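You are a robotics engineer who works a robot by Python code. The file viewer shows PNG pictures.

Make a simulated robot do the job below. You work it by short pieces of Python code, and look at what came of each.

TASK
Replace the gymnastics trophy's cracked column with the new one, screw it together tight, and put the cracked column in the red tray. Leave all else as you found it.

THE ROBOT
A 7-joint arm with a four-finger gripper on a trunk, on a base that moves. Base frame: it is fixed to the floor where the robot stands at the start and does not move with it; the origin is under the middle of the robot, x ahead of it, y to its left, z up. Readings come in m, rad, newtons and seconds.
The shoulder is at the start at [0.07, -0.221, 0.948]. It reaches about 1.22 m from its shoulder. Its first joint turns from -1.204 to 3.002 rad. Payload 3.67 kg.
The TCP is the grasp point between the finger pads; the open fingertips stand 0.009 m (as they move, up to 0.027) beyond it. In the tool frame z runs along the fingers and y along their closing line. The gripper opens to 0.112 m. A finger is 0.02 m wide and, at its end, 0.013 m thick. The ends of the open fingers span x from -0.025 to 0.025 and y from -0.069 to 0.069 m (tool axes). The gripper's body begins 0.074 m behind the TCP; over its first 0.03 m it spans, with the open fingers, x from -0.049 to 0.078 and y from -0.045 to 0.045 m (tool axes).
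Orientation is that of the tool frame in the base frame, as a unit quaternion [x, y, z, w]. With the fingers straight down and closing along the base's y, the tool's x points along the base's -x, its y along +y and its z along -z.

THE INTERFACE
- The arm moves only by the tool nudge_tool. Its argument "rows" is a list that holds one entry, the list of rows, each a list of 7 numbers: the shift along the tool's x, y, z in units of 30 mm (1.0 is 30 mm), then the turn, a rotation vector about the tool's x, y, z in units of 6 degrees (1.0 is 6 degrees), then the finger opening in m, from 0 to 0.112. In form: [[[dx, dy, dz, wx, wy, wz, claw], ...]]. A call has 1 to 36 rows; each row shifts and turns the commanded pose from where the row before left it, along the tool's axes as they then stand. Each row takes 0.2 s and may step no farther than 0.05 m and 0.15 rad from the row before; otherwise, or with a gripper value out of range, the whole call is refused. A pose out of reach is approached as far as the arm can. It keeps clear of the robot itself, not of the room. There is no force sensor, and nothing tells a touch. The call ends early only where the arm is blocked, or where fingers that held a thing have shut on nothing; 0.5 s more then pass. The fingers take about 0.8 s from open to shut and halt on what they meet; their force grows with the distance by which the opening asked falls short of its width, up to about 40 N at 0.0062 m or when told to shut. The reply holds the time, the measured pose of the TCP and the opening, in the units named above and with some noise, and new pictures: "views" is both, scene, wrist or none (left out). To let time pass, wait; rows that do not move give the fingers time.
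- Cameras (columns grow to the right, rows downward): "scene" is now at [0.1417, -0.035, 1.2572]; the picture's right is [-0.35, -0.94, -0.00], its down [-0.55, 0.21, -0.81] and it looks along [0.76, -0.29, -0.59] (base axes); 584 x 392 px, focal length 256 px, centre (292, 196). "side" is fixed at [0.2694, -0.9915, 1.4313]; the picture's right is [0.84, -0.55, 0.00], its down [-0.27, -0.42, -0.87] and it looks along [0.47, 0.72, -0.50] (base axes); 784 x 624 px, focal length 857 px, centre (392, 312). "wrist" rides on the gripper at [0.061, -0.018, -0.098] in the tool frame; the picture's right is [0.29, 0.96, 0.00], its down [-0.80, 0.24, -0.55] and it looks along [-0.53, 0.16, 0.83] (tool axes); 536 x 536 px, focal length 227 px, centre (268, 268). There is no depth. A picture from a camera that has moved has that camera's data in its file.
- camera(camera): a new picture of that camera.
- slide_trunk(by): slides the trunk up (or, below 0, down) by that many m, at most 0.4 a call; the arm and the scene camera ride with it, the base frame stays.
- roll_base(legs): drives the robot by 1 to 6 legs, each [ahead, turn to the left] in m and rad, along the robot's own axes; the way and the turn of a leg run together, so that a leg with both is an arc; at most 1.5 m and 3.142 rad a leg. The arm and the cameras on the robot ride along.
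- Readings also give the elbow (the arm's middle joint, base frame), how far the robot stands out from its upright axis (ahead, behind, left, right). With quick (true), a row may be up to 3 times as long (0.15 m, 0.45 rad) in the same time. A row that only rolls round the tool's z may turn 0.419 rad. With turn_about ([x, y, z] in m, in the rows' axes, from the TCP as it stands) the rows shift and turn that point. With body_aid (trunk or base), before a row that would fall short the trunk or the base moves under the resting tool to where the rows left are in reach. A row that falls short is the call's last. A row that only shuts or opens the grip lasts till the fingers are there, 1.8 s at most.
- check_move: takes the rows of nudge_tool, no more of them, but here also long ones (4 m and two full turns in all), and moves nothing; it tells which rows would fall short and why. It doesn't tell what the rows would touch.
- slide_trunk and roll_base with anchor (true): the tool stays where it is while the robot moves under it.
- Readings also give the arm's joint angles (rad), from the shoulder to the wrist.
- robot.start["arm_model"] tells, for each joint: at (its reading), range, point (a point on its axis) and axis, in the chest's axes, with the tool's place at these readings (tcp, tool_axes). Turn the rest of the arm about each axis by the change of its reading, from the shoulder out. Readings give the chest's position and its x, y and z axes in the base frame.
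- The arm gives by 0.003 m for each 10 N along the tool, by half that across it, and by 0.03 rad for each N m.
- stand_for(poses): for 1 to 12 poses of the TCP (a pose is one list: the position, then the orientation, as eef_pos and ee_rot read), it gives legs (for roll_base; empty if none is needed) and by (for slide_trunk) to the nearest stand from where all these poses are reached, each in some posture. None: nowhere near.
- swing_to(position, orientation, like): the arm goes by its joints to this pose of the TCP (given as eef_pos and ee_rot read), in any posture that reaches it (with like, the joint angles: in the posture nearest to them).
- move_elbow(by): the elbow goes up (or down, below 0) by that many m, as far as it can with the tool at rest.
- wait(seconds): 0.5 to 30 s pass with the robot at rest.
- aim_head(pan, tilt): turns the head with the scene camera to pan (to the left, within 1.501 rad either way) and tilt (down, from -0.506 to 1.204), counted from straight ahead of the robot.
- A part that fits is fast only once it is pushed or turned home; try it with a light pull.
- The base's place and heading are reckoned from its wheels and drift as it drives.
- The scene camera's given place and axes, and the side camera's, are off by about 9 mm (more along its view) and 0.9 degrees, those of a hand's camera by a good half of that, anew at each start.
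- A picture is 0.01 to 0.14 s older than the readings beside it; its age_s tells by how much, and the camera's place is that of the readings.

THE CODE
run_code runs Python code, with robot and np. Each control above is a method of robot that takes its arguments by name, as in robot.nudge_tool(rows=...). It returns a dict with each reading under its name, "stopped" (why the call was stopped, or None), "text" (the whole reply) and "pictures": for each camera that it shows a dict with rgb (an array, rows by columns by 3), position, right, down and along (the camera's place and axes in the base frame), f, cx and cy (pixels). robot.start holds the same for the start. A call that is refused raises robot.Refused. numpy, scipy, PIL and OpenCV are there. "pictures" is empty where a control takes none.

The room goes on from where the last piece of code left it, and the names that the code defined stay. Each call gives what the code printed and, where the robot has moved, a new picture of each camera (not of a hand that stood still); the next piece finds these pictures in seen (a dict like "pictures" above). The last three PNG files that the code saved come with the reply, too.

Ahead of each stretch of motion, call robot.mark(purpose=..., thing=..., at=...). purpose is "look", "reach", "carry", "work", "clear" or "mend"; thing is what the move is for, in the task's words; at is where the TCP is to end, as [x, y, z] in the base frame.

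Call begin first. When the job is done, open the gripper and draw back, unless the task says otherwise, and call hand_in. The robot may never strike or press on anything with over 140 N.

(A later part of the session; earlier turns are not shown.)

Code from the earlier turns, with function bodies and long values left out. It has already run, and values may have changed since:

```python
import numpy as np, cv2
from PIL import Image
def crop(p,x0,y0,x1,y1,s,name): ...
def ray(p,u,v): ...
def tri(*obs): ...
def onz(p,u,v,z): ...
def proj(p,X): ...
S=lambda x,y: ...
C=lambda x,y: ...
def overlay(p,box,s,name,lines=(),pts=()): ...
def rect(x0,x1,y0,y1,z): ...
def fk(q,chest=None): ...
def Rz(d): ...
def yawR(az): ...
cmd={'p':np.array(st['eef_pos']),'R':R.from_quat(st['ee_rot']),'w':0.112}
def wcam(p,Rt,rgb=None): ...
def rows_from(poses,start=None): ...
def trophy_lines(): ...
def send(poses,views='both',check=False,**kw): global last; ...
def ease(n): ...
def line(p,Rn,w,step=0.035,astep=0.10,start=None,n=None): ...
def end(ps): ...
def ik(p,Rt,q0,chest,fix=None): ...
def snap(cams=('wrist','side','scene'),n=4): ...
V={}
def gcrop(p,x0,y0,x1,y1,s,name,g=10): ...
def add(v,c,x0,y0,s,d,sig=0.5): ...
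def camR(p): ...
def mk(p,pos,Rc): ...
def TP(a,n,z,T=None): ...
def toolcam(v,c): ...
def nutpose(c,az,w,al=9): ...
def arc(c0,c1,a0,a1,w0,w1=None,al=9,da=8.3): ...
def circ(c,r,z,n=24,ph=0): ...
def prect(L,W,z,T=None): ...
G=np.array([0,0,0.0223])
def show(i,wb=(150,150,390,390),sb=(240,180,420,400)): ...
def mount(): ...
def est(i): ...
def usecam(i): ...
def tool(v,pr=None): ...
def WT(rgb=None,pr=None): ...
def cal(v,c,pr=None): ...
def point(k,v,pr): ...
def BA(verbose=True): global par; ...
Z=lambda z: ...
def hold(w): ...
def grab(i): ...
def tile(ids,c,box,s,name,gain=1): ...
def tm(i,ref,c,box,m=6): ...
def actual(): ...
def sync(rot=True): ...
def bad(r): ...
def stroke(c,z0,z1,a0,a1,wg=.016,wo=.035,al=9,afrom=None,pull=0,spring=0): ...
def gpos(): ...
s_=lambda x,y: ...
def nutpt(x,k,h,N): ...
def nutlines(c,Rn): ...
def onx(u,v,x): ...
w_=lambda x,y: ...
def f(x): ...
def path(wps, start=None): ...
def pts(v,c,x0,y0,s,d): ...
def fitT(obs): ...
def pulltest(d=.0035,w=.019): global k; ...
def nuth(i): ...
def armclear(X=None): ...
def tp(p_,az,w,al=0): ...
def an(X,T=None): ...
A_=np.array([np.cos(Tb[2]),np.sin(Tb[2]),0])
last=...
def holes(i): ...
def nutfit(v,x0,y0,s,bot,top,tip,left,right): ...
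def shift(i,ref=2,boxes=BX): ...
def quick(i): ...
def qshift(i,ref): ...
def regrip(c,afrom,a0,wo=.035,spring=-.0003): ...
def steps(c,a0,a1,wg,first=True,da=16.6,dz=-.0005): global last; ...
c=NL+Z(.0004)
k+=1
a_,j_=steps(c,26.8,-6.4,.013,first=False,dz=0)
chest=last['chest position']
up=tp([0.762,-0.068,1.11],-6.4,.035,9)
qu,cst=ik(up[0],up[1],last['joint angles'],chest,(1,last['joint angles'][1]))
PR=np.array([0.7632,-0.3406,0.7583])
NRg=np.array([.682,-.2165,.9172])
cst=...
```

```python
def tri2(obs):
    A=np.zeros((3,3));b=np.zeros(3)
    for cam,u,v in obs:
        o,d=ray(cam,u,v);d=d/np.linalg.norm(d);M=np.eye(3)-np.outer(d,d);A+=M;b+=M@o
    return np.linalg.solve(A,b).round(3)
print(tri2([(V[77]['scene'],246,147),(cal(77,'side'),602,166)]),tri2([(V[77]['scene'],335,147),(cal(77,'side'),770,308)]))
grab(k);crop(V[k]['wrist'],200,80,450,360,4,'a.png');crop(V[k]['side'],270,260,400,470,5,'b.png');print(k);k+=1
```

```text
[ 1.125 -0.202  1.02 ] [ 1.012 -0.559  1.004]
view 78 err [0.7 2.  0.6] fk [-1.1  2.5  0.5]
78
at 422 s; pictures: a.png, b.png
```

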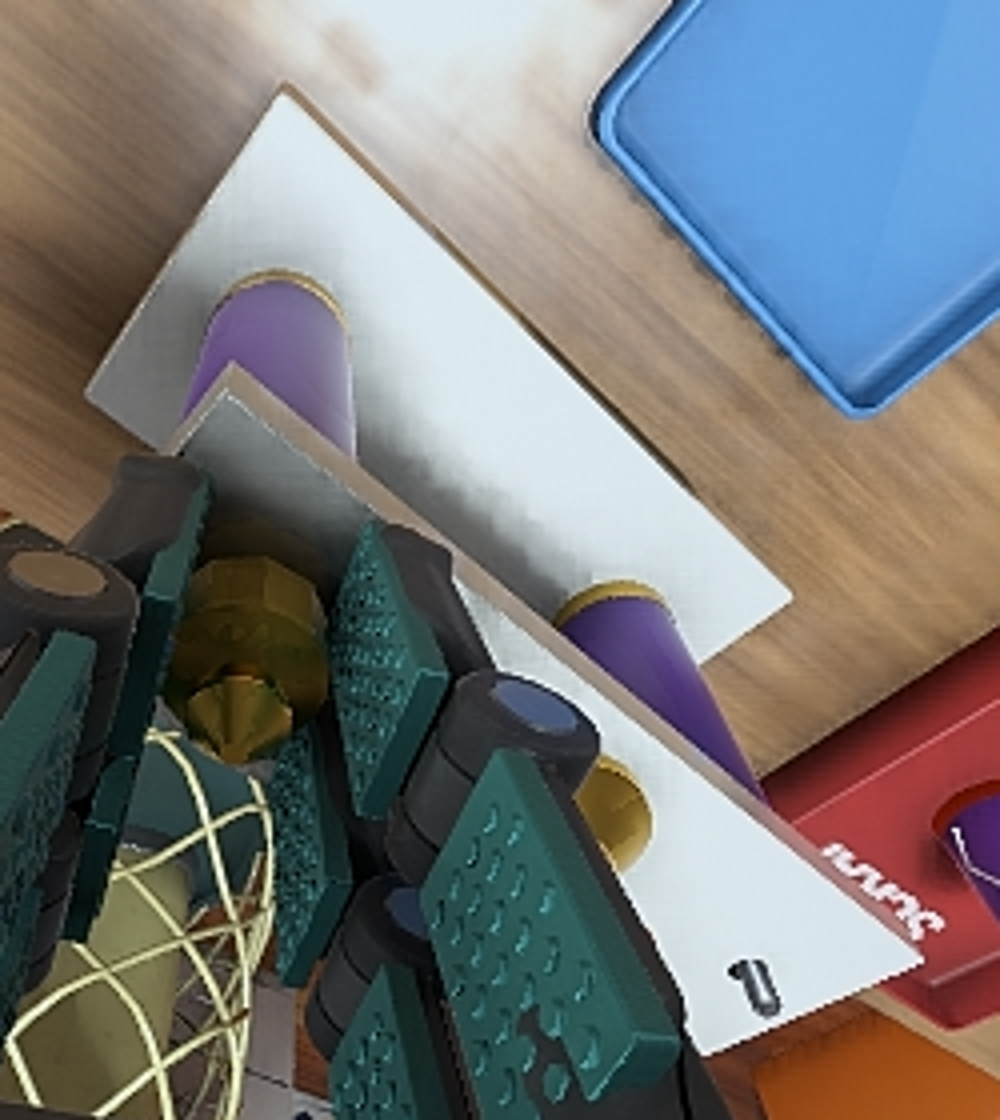

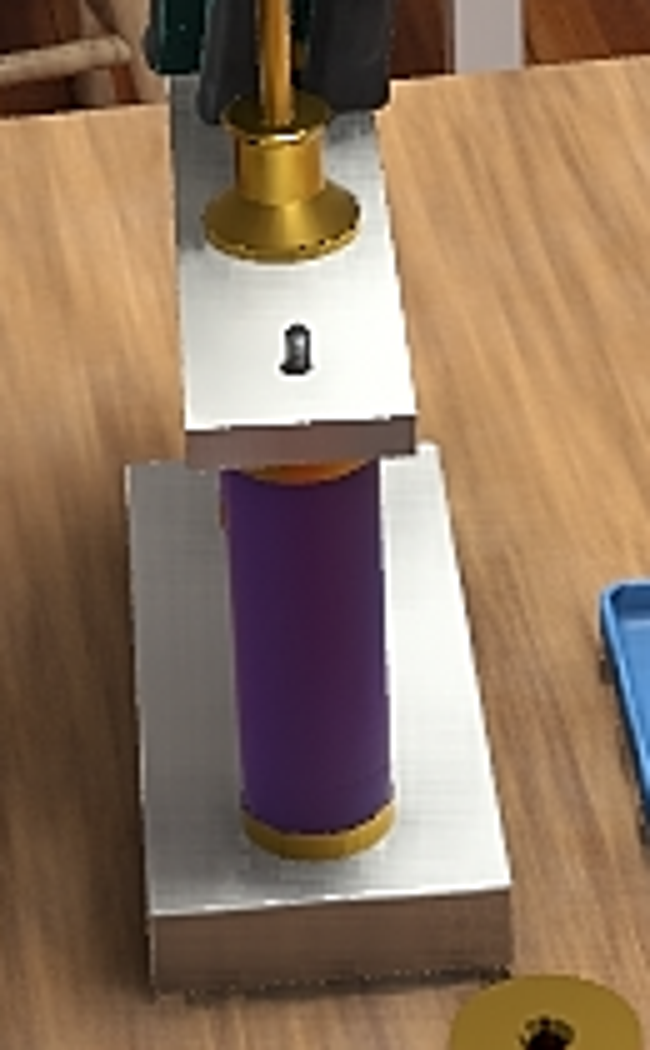

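```python
robot.mark(purpose="clear",thing="left finial nut of the trophy",at=[0.765,-0.068,1.11])
sync()
p0=cmd['p'].copy();R0=cmd['R']
ps=[hold(.035)]
ps+=path([(p0+Z(.032)+.001*A_,R0,.035,3),(np.array([0.756,-0.076,1.02]),up[1],.035,2),(np.array([0.765,-0.068,1.11]),up[1],.035,3)],start=end(ps))
r=send(ps,views=None);bad(r)
grab(k);print(k);k+=1
```

```text
max step 0.035 rot 0.018
n 9 t 425.7 stopped None pos [0.7689, -0.0689, 1.1012] err mm [ 3.9 -0.9 -8.8] deg [-0.12  0.9  -1.64] w 0.0359 q [2.297, 0.335, 0.759, 1.546, 2.466, 1.299, 0.862]
view 79 err [ 4.5 -1.6 -8.6] fk [ 4.4 -0.8 -7. ]
79
at 426 s; pictures: scene, wrist, side
```

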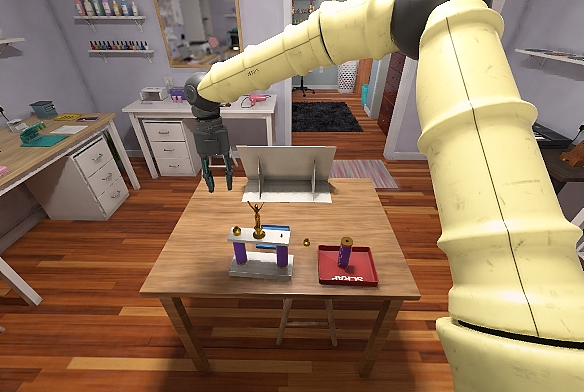

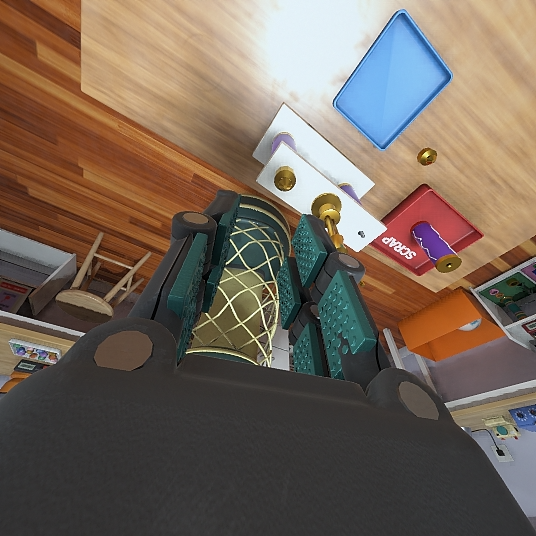

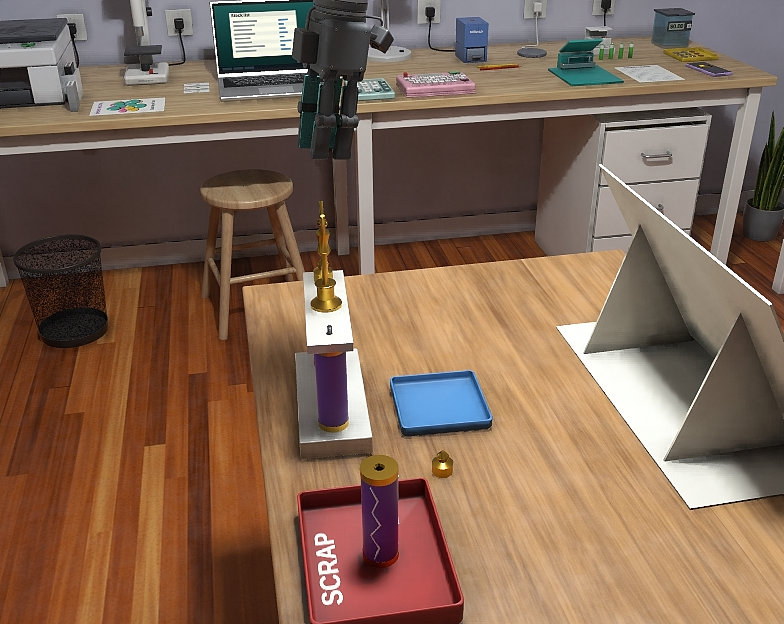

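```python
AZ0=318.
PRg=np.array([0.7632,-0.3406,0.7583])
robot.mark(purpose="reach",thing="right finial nut of the trophy",at=[float(x) for x in nutpose(PRg,AZ0,.034)[0]])
hi=tp([.775,-.33,1.09],AZ0,.035,9)
chest=last['chest position']
q,cst=ik(hi[0],hi[1],[2.5,.5,.34,1.56,-.53,-1.23,-2.26],chest,(1,.5));print(q.round(2),cst)
q0=np.array(last['joint angles']);print([fk(q0+(q-q0)*u,chest)[0].round(2).tolist() for u in np.linspace(0,1,9)])
last=robot.swing_to(position=[float(x) for x in hi[0]],orientation=[float(x) for x in hi[1].as_quat()],like=[float(x) for x in q])
print(last['text'])
cmd.update(p=hi[0].copy(),R=hi[1],w=.035)
grab(k);print(k);k+=1
```

```text
[ 2.49  0.5   0.3   1.58 -0.52 -1.16 -2.17] 1.7556146484239106e-20
[[0.77, -0.07, 1.1], [0.87, -0.12, 1.11], [0.96, -0.14, 1.15], [1.0, -0.14, 1.19], [1.0, -0.12, 1.22], [0.96, -0.12, 1.21], [0.9, -0.14, 1.16], [0.84, -0.22, 1.12], [0.78, -0.33, 1.09]]
clock: 431.6
eef_pos: [0.7756, -0.3307, 1.0889]
ee_rot: [0.931, -0.356, -0.073, -0.026]
gripper_width: 0.0359
joint angles: [2.492, 0.492, 0.288, 1.581, -0.51, -1.155, -2.178]
elbow: [0.3771, -0.4596, 1.5155]
trunk travel left (down, up): [-0.615, 0.225]
robot x, y, heading: [-0.0, 0.0013, -0.001]
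stands out: [0.87, 0.28, 0.3, 0.547]
chest position: [0.0007, -0.0005, 1.1666]
chest axes: [[1.0, 0.0, -0.0004], [0.0, 1.0, 0.0006], [0.0004, -0.0006, 1.0]]
head pan, tilt: [-0.361, 0.628]
view 80 err [ 1.6 -0.9 -0.9] fk [ 0.8 -0.4  0.6]
80
at 432 s; pictures: scene, wrist, side
```

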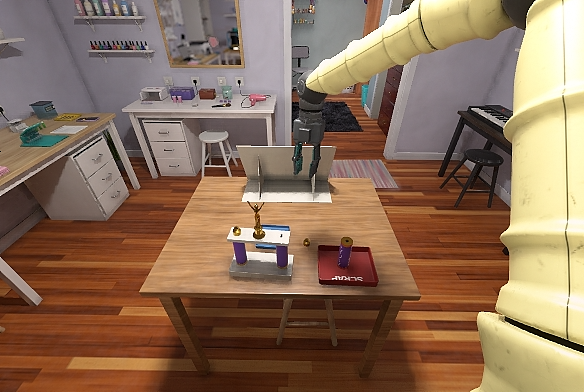

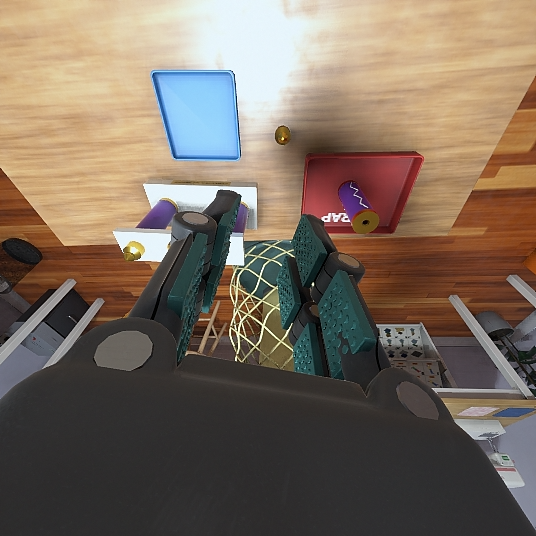

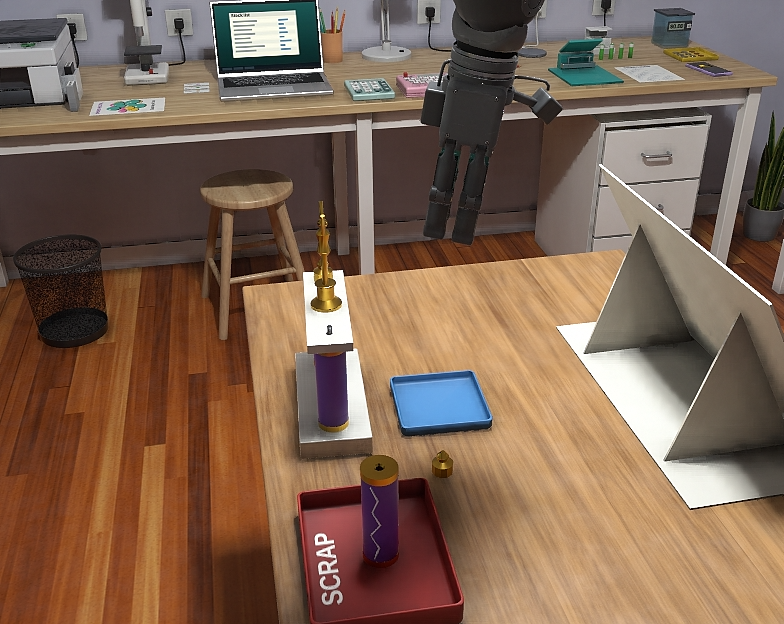

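```python
o78=pts(78,'wrist',200,80,4,{('bt',1,1):(283,90),('bt',1,-1):(87,400),('bt',-1,1):(793,600),('pt',1,1):(227,393),('pt',-1,1):(922,962),('pt',-1,-1):(705,1056),('rod',-1):(768,1005)})
s78=pts(78,'side',270,260,5,{('pt',-1,-1):(186,430),('pt',-1,1):(415,415),('bt',-1,-1):(150,915),('bt',-1,1):(509,886),('bt',1,-1):(125,464),('bt',1,1):(435,446),('rod',-1):(296,329)})
Tn,Tpn=fitT(o78+s78)
print(proj(cal(80,'wrist'),[.7632,-.3406,.76]),proj(cal(80,'side'),[.7632,-.3406,.76]))
hv=nutpose(PRg+Z(.026),AZ0,.035)
ps=line(hv[0],hv[1],.035)
r=send(ps,views=None);bad(r)
grab(k);crop(V[k]['wrist'],210,160,330,280,8,'a.png');crop(V[k]['side'],400,400,490,490,8,'b.png');print(k);k+=1
```

```text
rms 0.71 base [ 0.7143 -0.1521] 64.13 plate [ 0.7143 -0.1518] 63.4 rod 0.9183
rods [ 0.6838 -0.2151  0.    ] [ 0.7449 -0.0892  0.    ]
78 [ 0.2  0.1 -0.3 -0.3 -1.   0.4]
[282.44546745 135.01593999] [442.94117075 464.17923138]
n 9 t 433.9 stopped None pos [0.7633, -0.3432, 0.8059] err mm [-2.5 -0.3 -0.4] deg [-0.23  0.05  0.16] w 0.0359 q [2.128, 0.499, 0.255, 1.604, -0.609, -0.768, -2.176]
view 81 err [-0.9 -0.7 -0.2] fk [-0.5 -0.1  0.7]
81
at 434 s; pictures: scene, wrist, side, a.png, b.png
```

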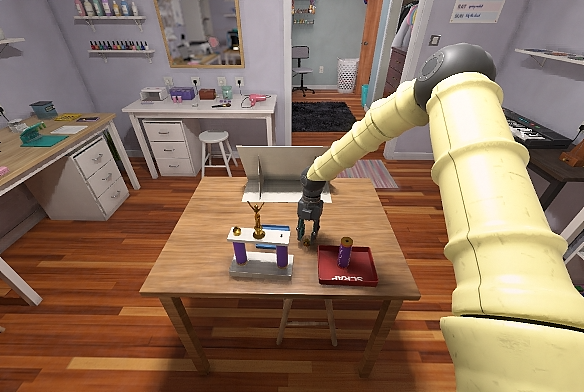

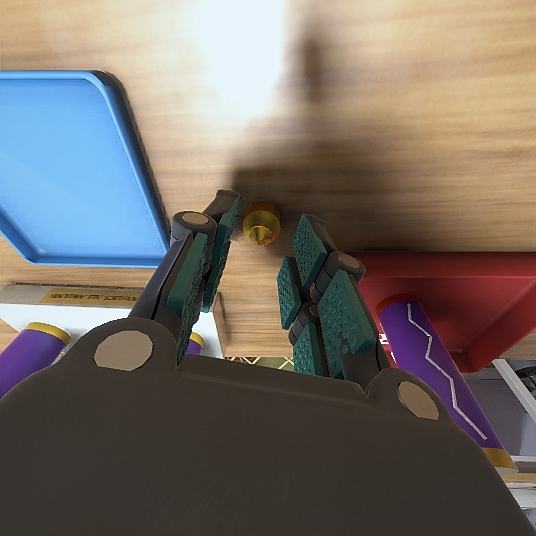

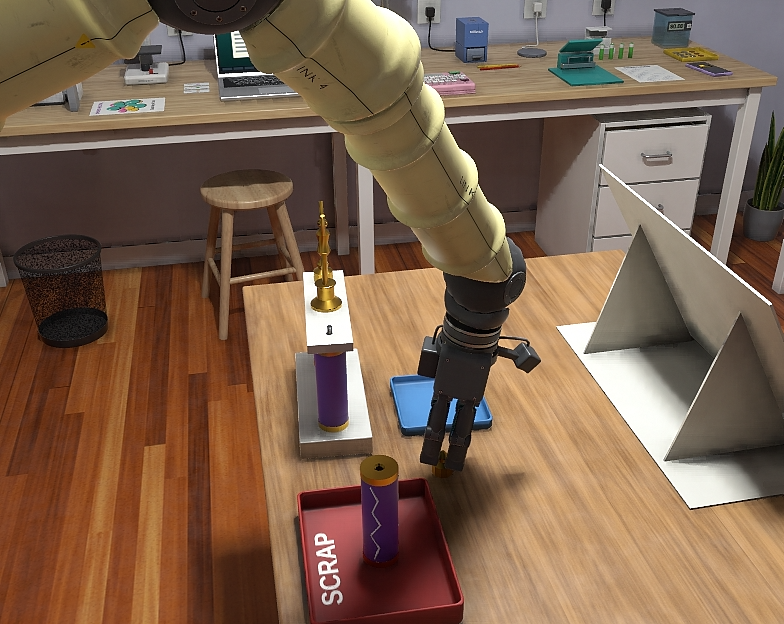

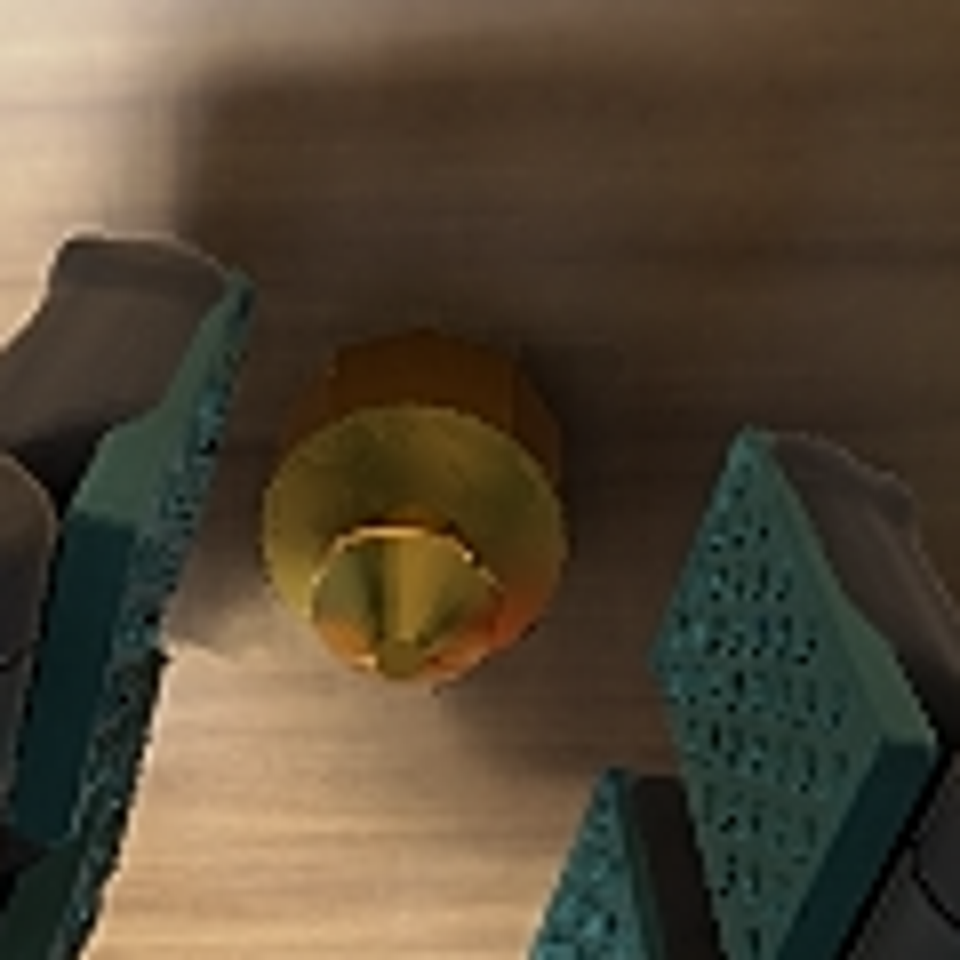

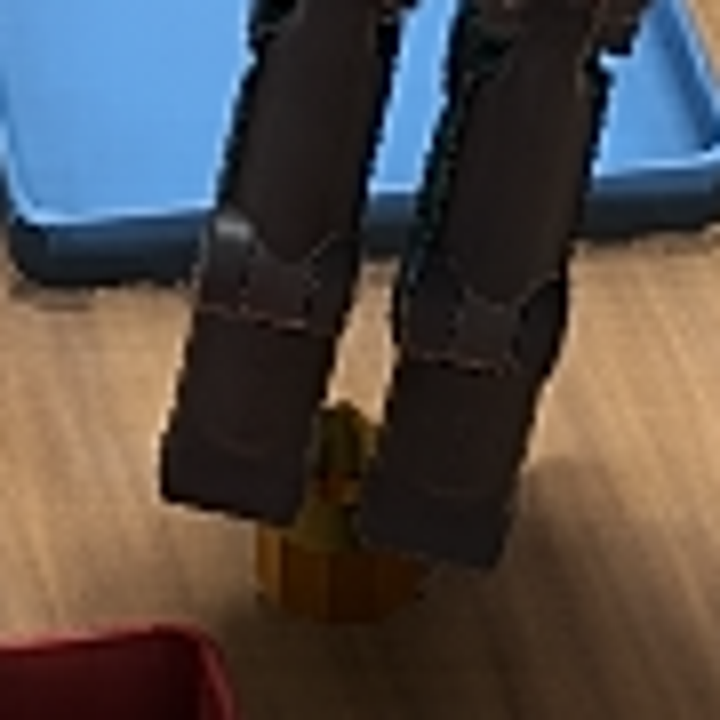

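```python
w=cal(81,'wrist')
a1=onz(w,210+415.5/8,160+547/8,.7635);a2=onz(w,210+402/8,160+657/8,.7828)
t_,R_=tool(81);g_=t_+R_.apply(G);gc=cmd['p']+cmd['R'].apply(G)
print(a1,a2,g_.round(4),gc.round(4),gpos().round(4))
```

```text
[ 0.7614 -0.3401  0.7635] [ 0.7634 -0.3413  0.7828] [ 0.7623 -0.3414  0.7841] [ 0.7632 -0.3406  0.7843] [ 0.7624 -0.3412  0.7844]
at 434 s; pictures: none, as the robot has not moved
```

```python
PRg=np.array([0.7632,-0.3402,0.7583])
g=nutpose(PRg,AZ0,.035)
ps=line(g[0],g[1],.035,n=3)+[(g[0],g[1],.031),(g[0],g[1],.019)]
r=send(ps,views=None);bad(r)
grab(k);crop(V[k]['wrist'],220,190,310,290,8,'a.png');crop(V[k]['side'],400,410,490,500,8,'b.png');print(k,gpos().round(4));k+=1
```

```text
n 5 t 436.2 stopped None pos [0.766, -0.3431, 0.7827] err mm [ 0.2 -0.6  2.4] deg [-0.13  0.02  0.05] w 0.0239 q [2.084, 0.494, 0.26, 1.587, -0.613, -0.74, -2.176]
view 82 err [ 0.7 -1.1  0.8] fk [0.1 0.7 0.5]
82 [ 0.7637 -0.3408  0.759 ]
at 436 s; pictures: scene, wrist, side, a.png, b.png
```

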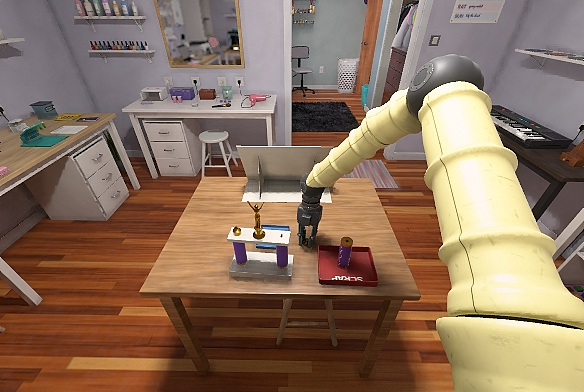

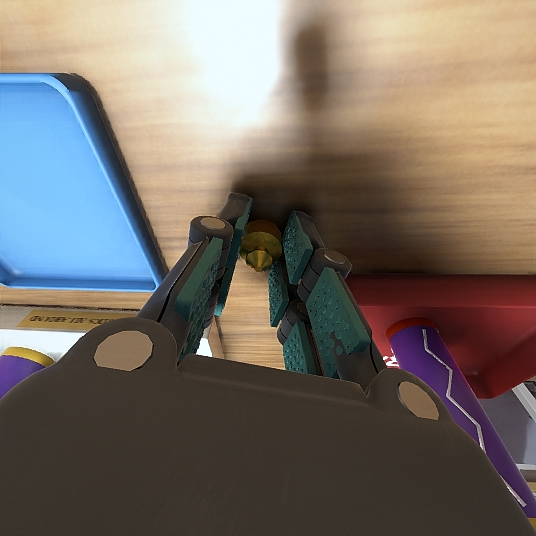

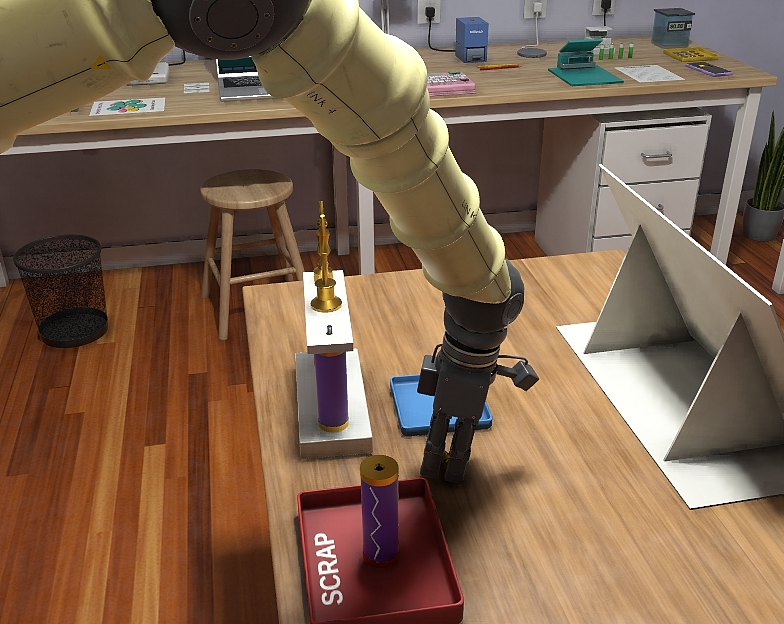

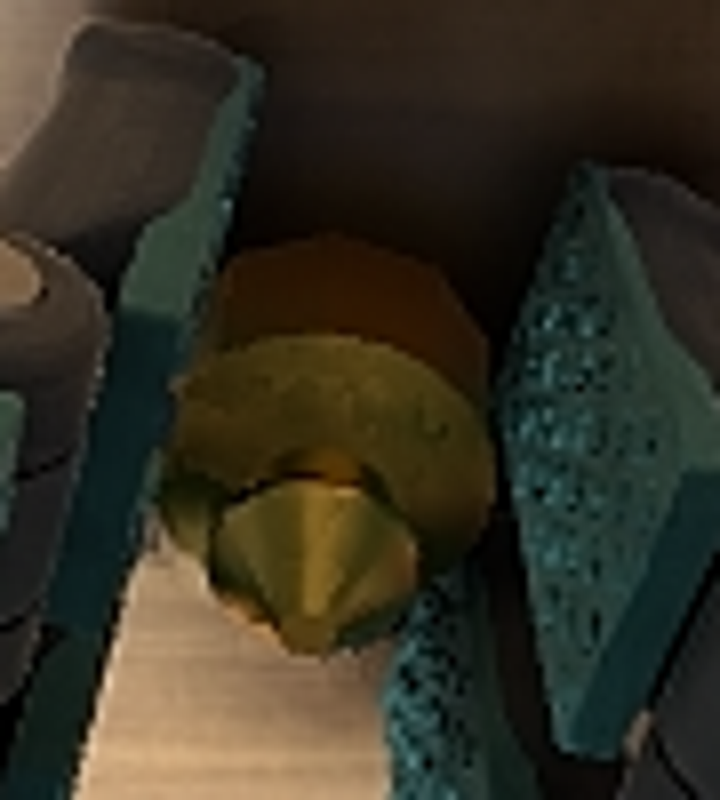

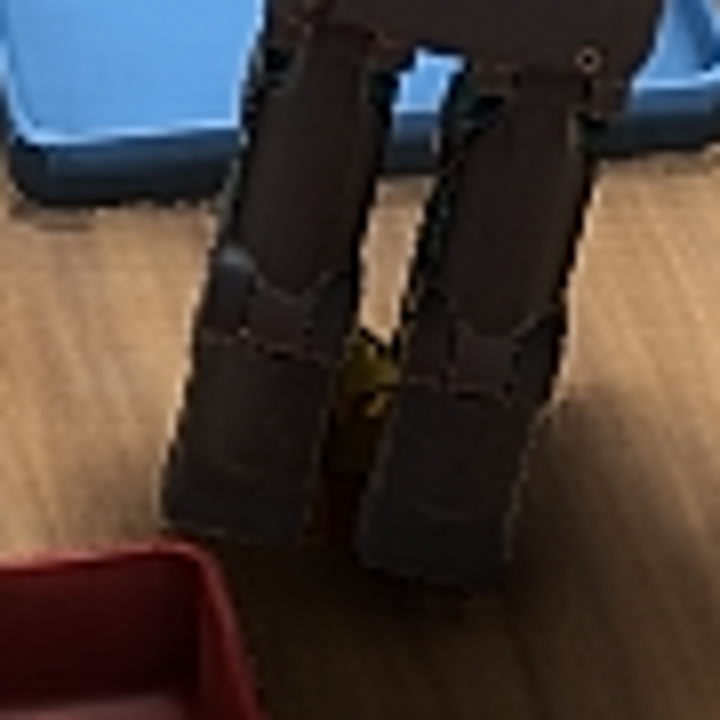

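```python
T2=(Tn+Tpn)/2;Tb=T2.copy();A_=np.array([np.cos(T2[2]),np.sin(T2[2]),0]);N_=np.array([np.sin(T2[2]),-np.cos(T2[2]),0])
RR=TP(-.07,0,0,Tn);print(RR)
robot.mark(purpose="carry",thing="right finial nut of the trophy",at=[float(x) for x in nutpose(RR+Z(.9232),AZ0,.019)[0]])
W_=lambda c_,n:(*nutpose(np.array(c_),AZ0,.019),n)
ps=path([W_([.759,-.336,.80],3),W_([.715,-.283,.922],4),W_([.688,-.236,.941],3),W_(RR+Z(.9318),3)])
r=send(ps,views=None);bad(r)
grab(k);show(k,(150,150,390,390),(270,260,400,470));print(k,gpos().round(4));k+=1;armclear(TP(0,0,1.04,T2))
```

```text
[ 0.683776   -0.21512921  0.        ]
max step 0.042 rot 0.0
n 13 t 439.2 stopped None pos [0.6853, -0.217, 0.954] err mm [-1.1  0.5  0.2] deg [0.06 0.19 0.05] w 0.0239 q [2.426, 0.394, 0.297, 1.899, -0.552, -0.791, -1.97]
view 83 err [ 0.3  0.1 -0.4] fk [-0.1  1.7  0.2]
83 [ 0.6839 -0.2145  0.9316]
forearm axis to figure 0.159 elbow [ 0.41 -0.41  1.51]
at 439 s; pictures: scene, wrist, side, a.png, b.png
```

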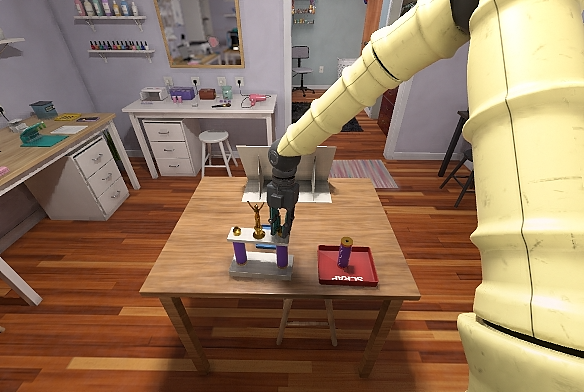

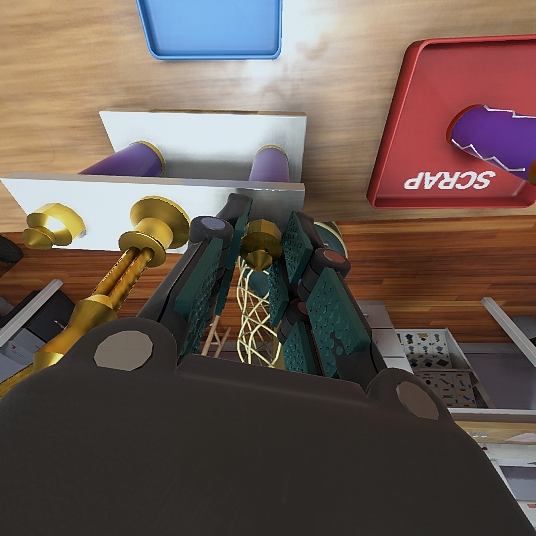

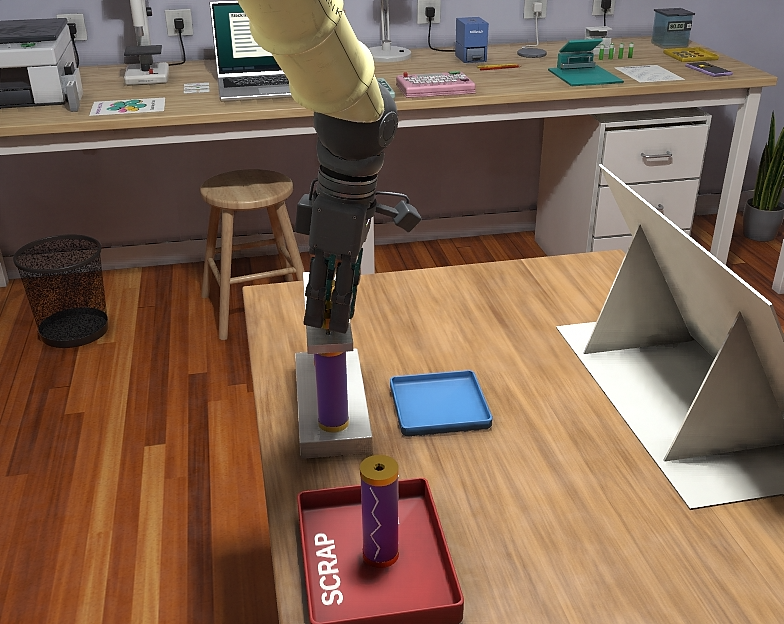

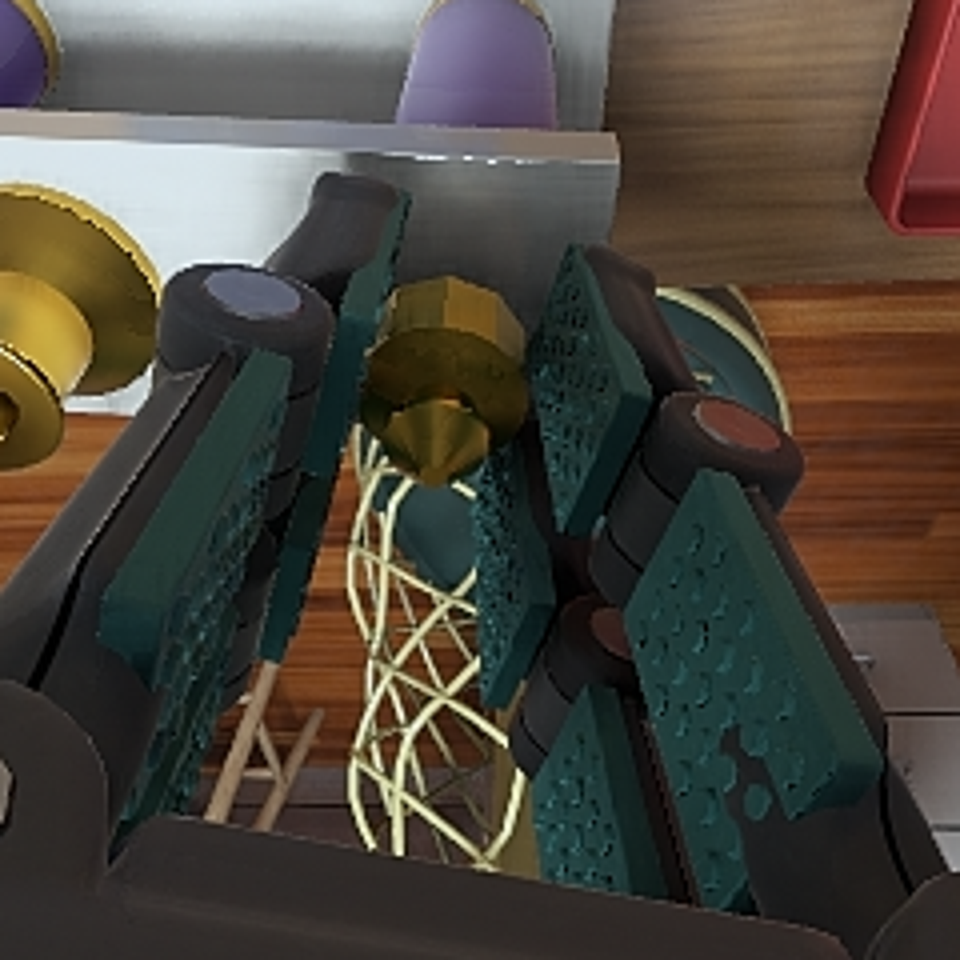

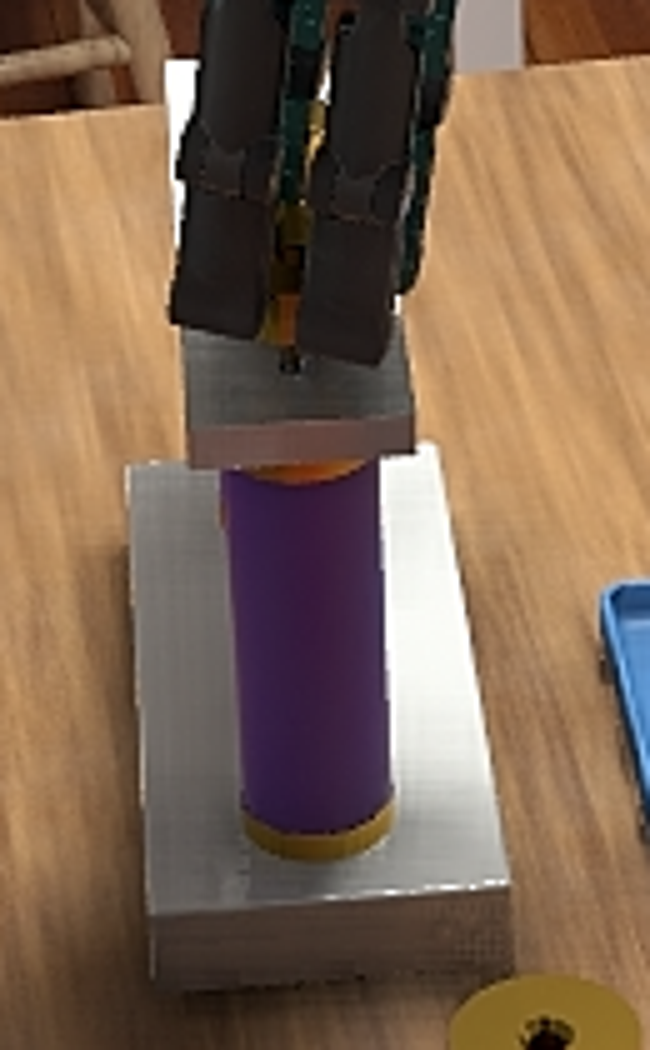

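```python
crop(V[83]['wrist'],0,90,330,280,4,'a.png')
tile([82,83],'wrist',(220,190,310,290),8,'b.png',1.8)
tile([80,83],'side',(300,280,360,360),10,'c.png',1.6)
```

```text
at 439 s; pictures: a.png, b.png, c.png
```

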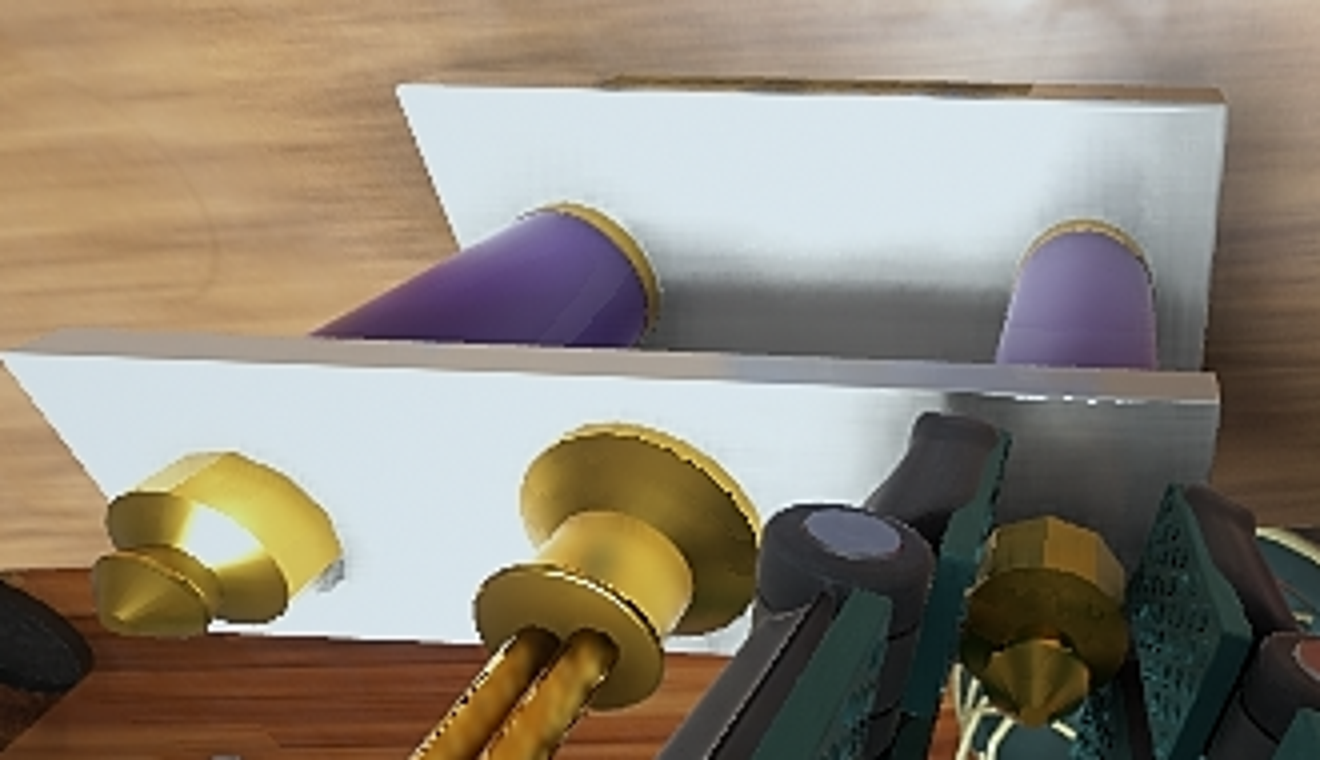

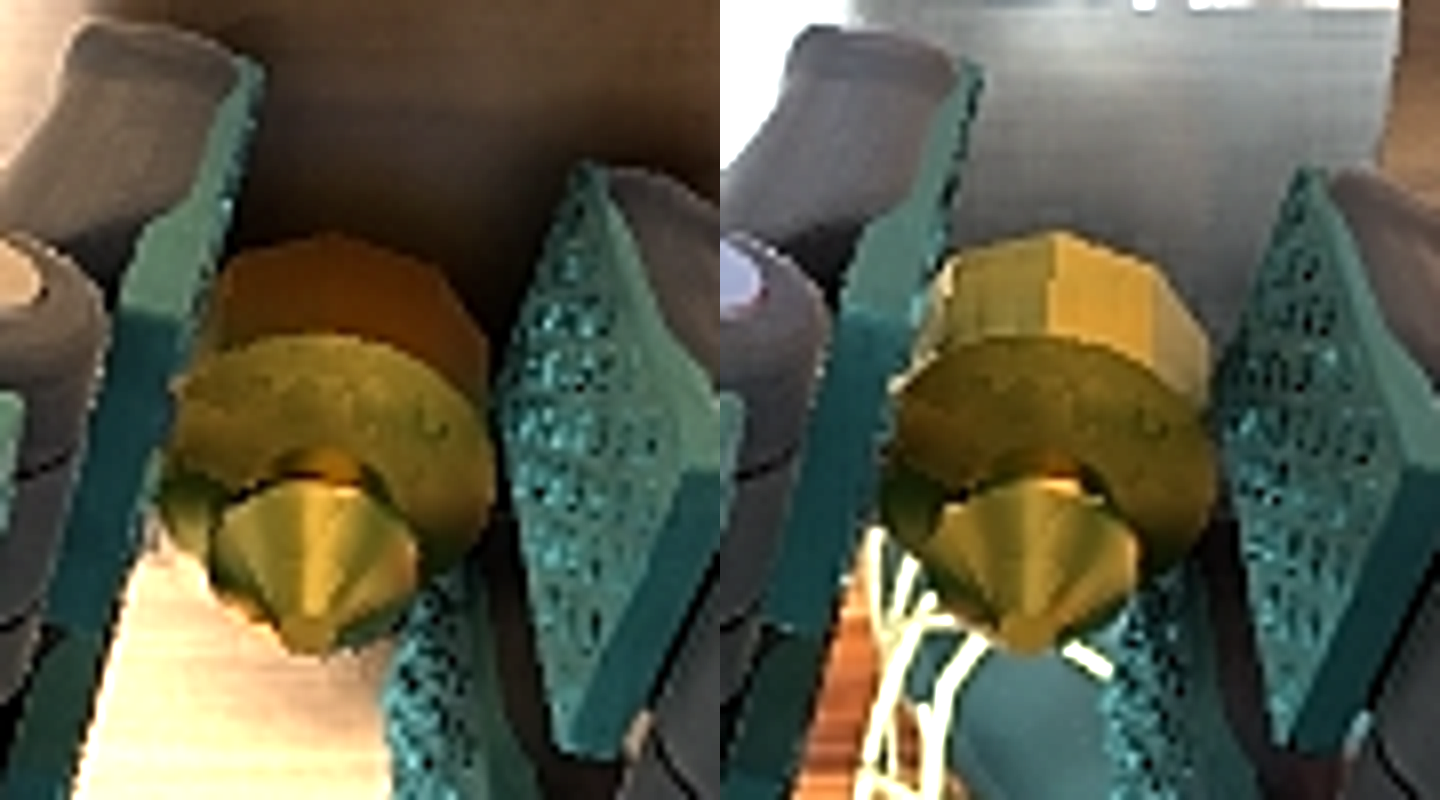

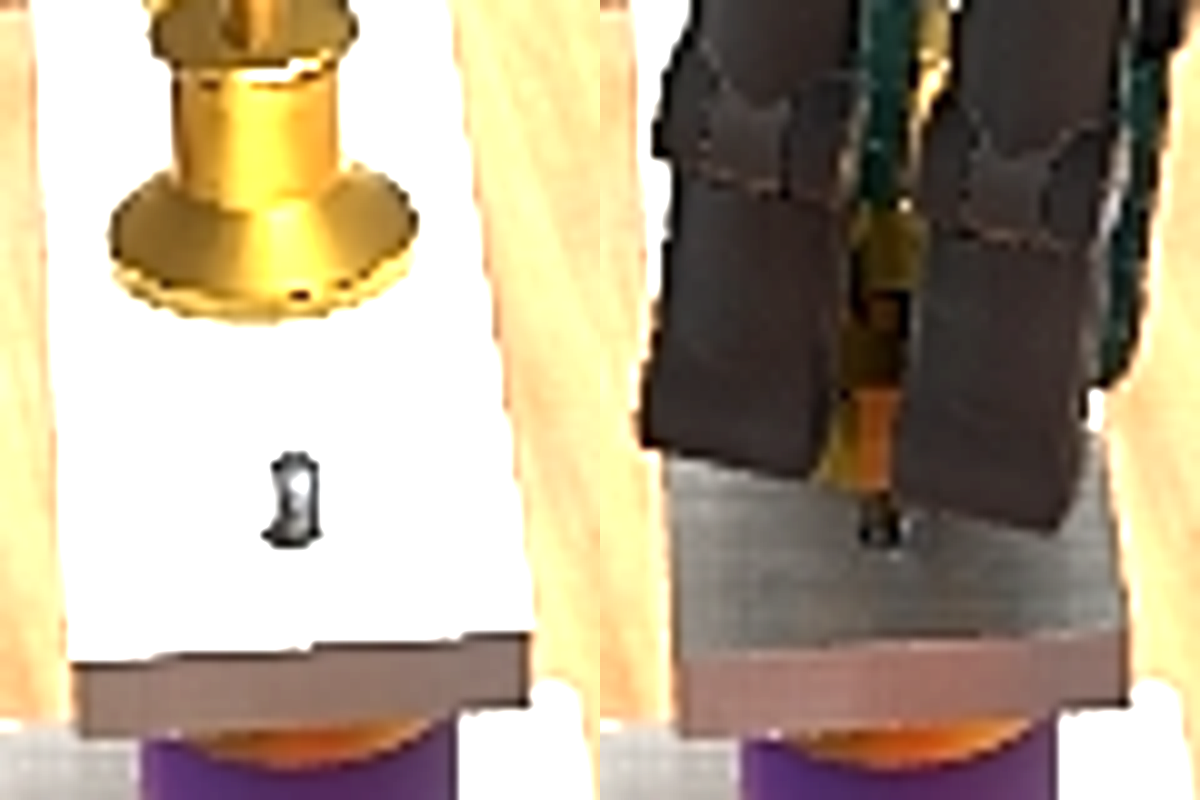

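```python
o83=pts(83,'wrist',0,90,4,{('bt',1,1):(396,86),('bt',-1,1):(1227,105),('pt',1,1):(-3,351),('pt',-1,1):(1220,403),('pb',1,1):(62,328),('pb',-1,1):(1215,373)})
s80=pts(80,'side',300,280,10,{('pt',-1,-1):(70,664),('pt',-1,1):(532,632),('rod',-1):(296,466)})
Tn,Tpn=fitT(o78+s78+o83+s80);T2=Tn.copy()
xn=nutfit(83,220,190,8,232,335,(307,632),157,497)
t_,R_=tool(83);nb=t_+R_.apply(xn[:3]);S=cal(83,'side')
f=lambda X:((proj(S,X)-[300,280])*10).round(0)
print('nut bottom',f(nb),'front',f(nb-.013*A_),'tip',f(nb+Z(.0325)),'rod',f(TP(-.07,0,.9183,Tn)),f(TP(-.07,0,.9081,Tn)))
print('fingers',[f(t_+R_.apply([x,y,.0265])) for y in(.025,) for x in(-.025,-.005,.005,.025)])
```

```text
rms 0.66 base [ 0.7142 -0.1523] 64.13 plate [ 0.7143 -0.1519] 63.45 rod 0.9183
rods [ 0.6836 -0.2153  0.    ] [ 0.7447 -0.0893  0.    ]
78 [ 0.2  0.  -0.3 -0.4 -0.6  0.7]
83 [ 0.4  0.1 -0.2 -0.3 -1.5 -0.5]
83 tool [0.0005 0.0003 0.0331] [-0.2  8.6] world bottom [ 0.6834 -0.2144  0.9204] an [-0.0694 -0.0006] axis [ 0.009 -0.002  1.   ] G [-0.0694  0.0006] [ 0.6845 -0.215   0.9312]
nut bottom [288. 447.] front [294. 503.] tip [276. 207.] rod [294. 465.] [298. 539.]
fingers [array([ 34., 460.]), array([201., 496.]), array([286., 515.]), array([454., 551.])]
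at 439 s; pictures: none, as the robot has not moved
```

```python
gc=cmd['p']+cmd['R'].apply(G)
cR=gc-.0005*A_;cR[2]=.9207
g=nutpose(cR,AZ0,.019)
ps=[nutpose(cR+Z(z_),AZ0,.019) for z_ in(.0092,.007,.005,.003,.0013,0)]
r=send(ps,views=None);bad(r)
grab(k);print(k,gpos().round(4),tm(k,83,'wrist',(248,217,278,270),4))
tile([83,k],'wrist',(220,170,320,290),7,'a.png',1.6);tile([83,k],'side',(300,280,360,360),10,'b.png',1.6);k+=1
```

```text
n 6 t 440.5 stopped None pos [0.6858, -0.2181, 0.9454] err mm [-0.3 -0.2  2.7] deg [0.06 0.19 0.05] w 0.0239 q [2.412, 0.393, 0.293, 1.899, -0.557, -0.777, -1.97]
view 84 err [ 0.  -1.   2.1] fk [0.7 1.4 1.7]
84 [ 0.6838 -0.2158  0.9227] (-0.1, 0.1, 0.85)
at 441 s; pictures: scene, wrist, side, a.png, b.png
```

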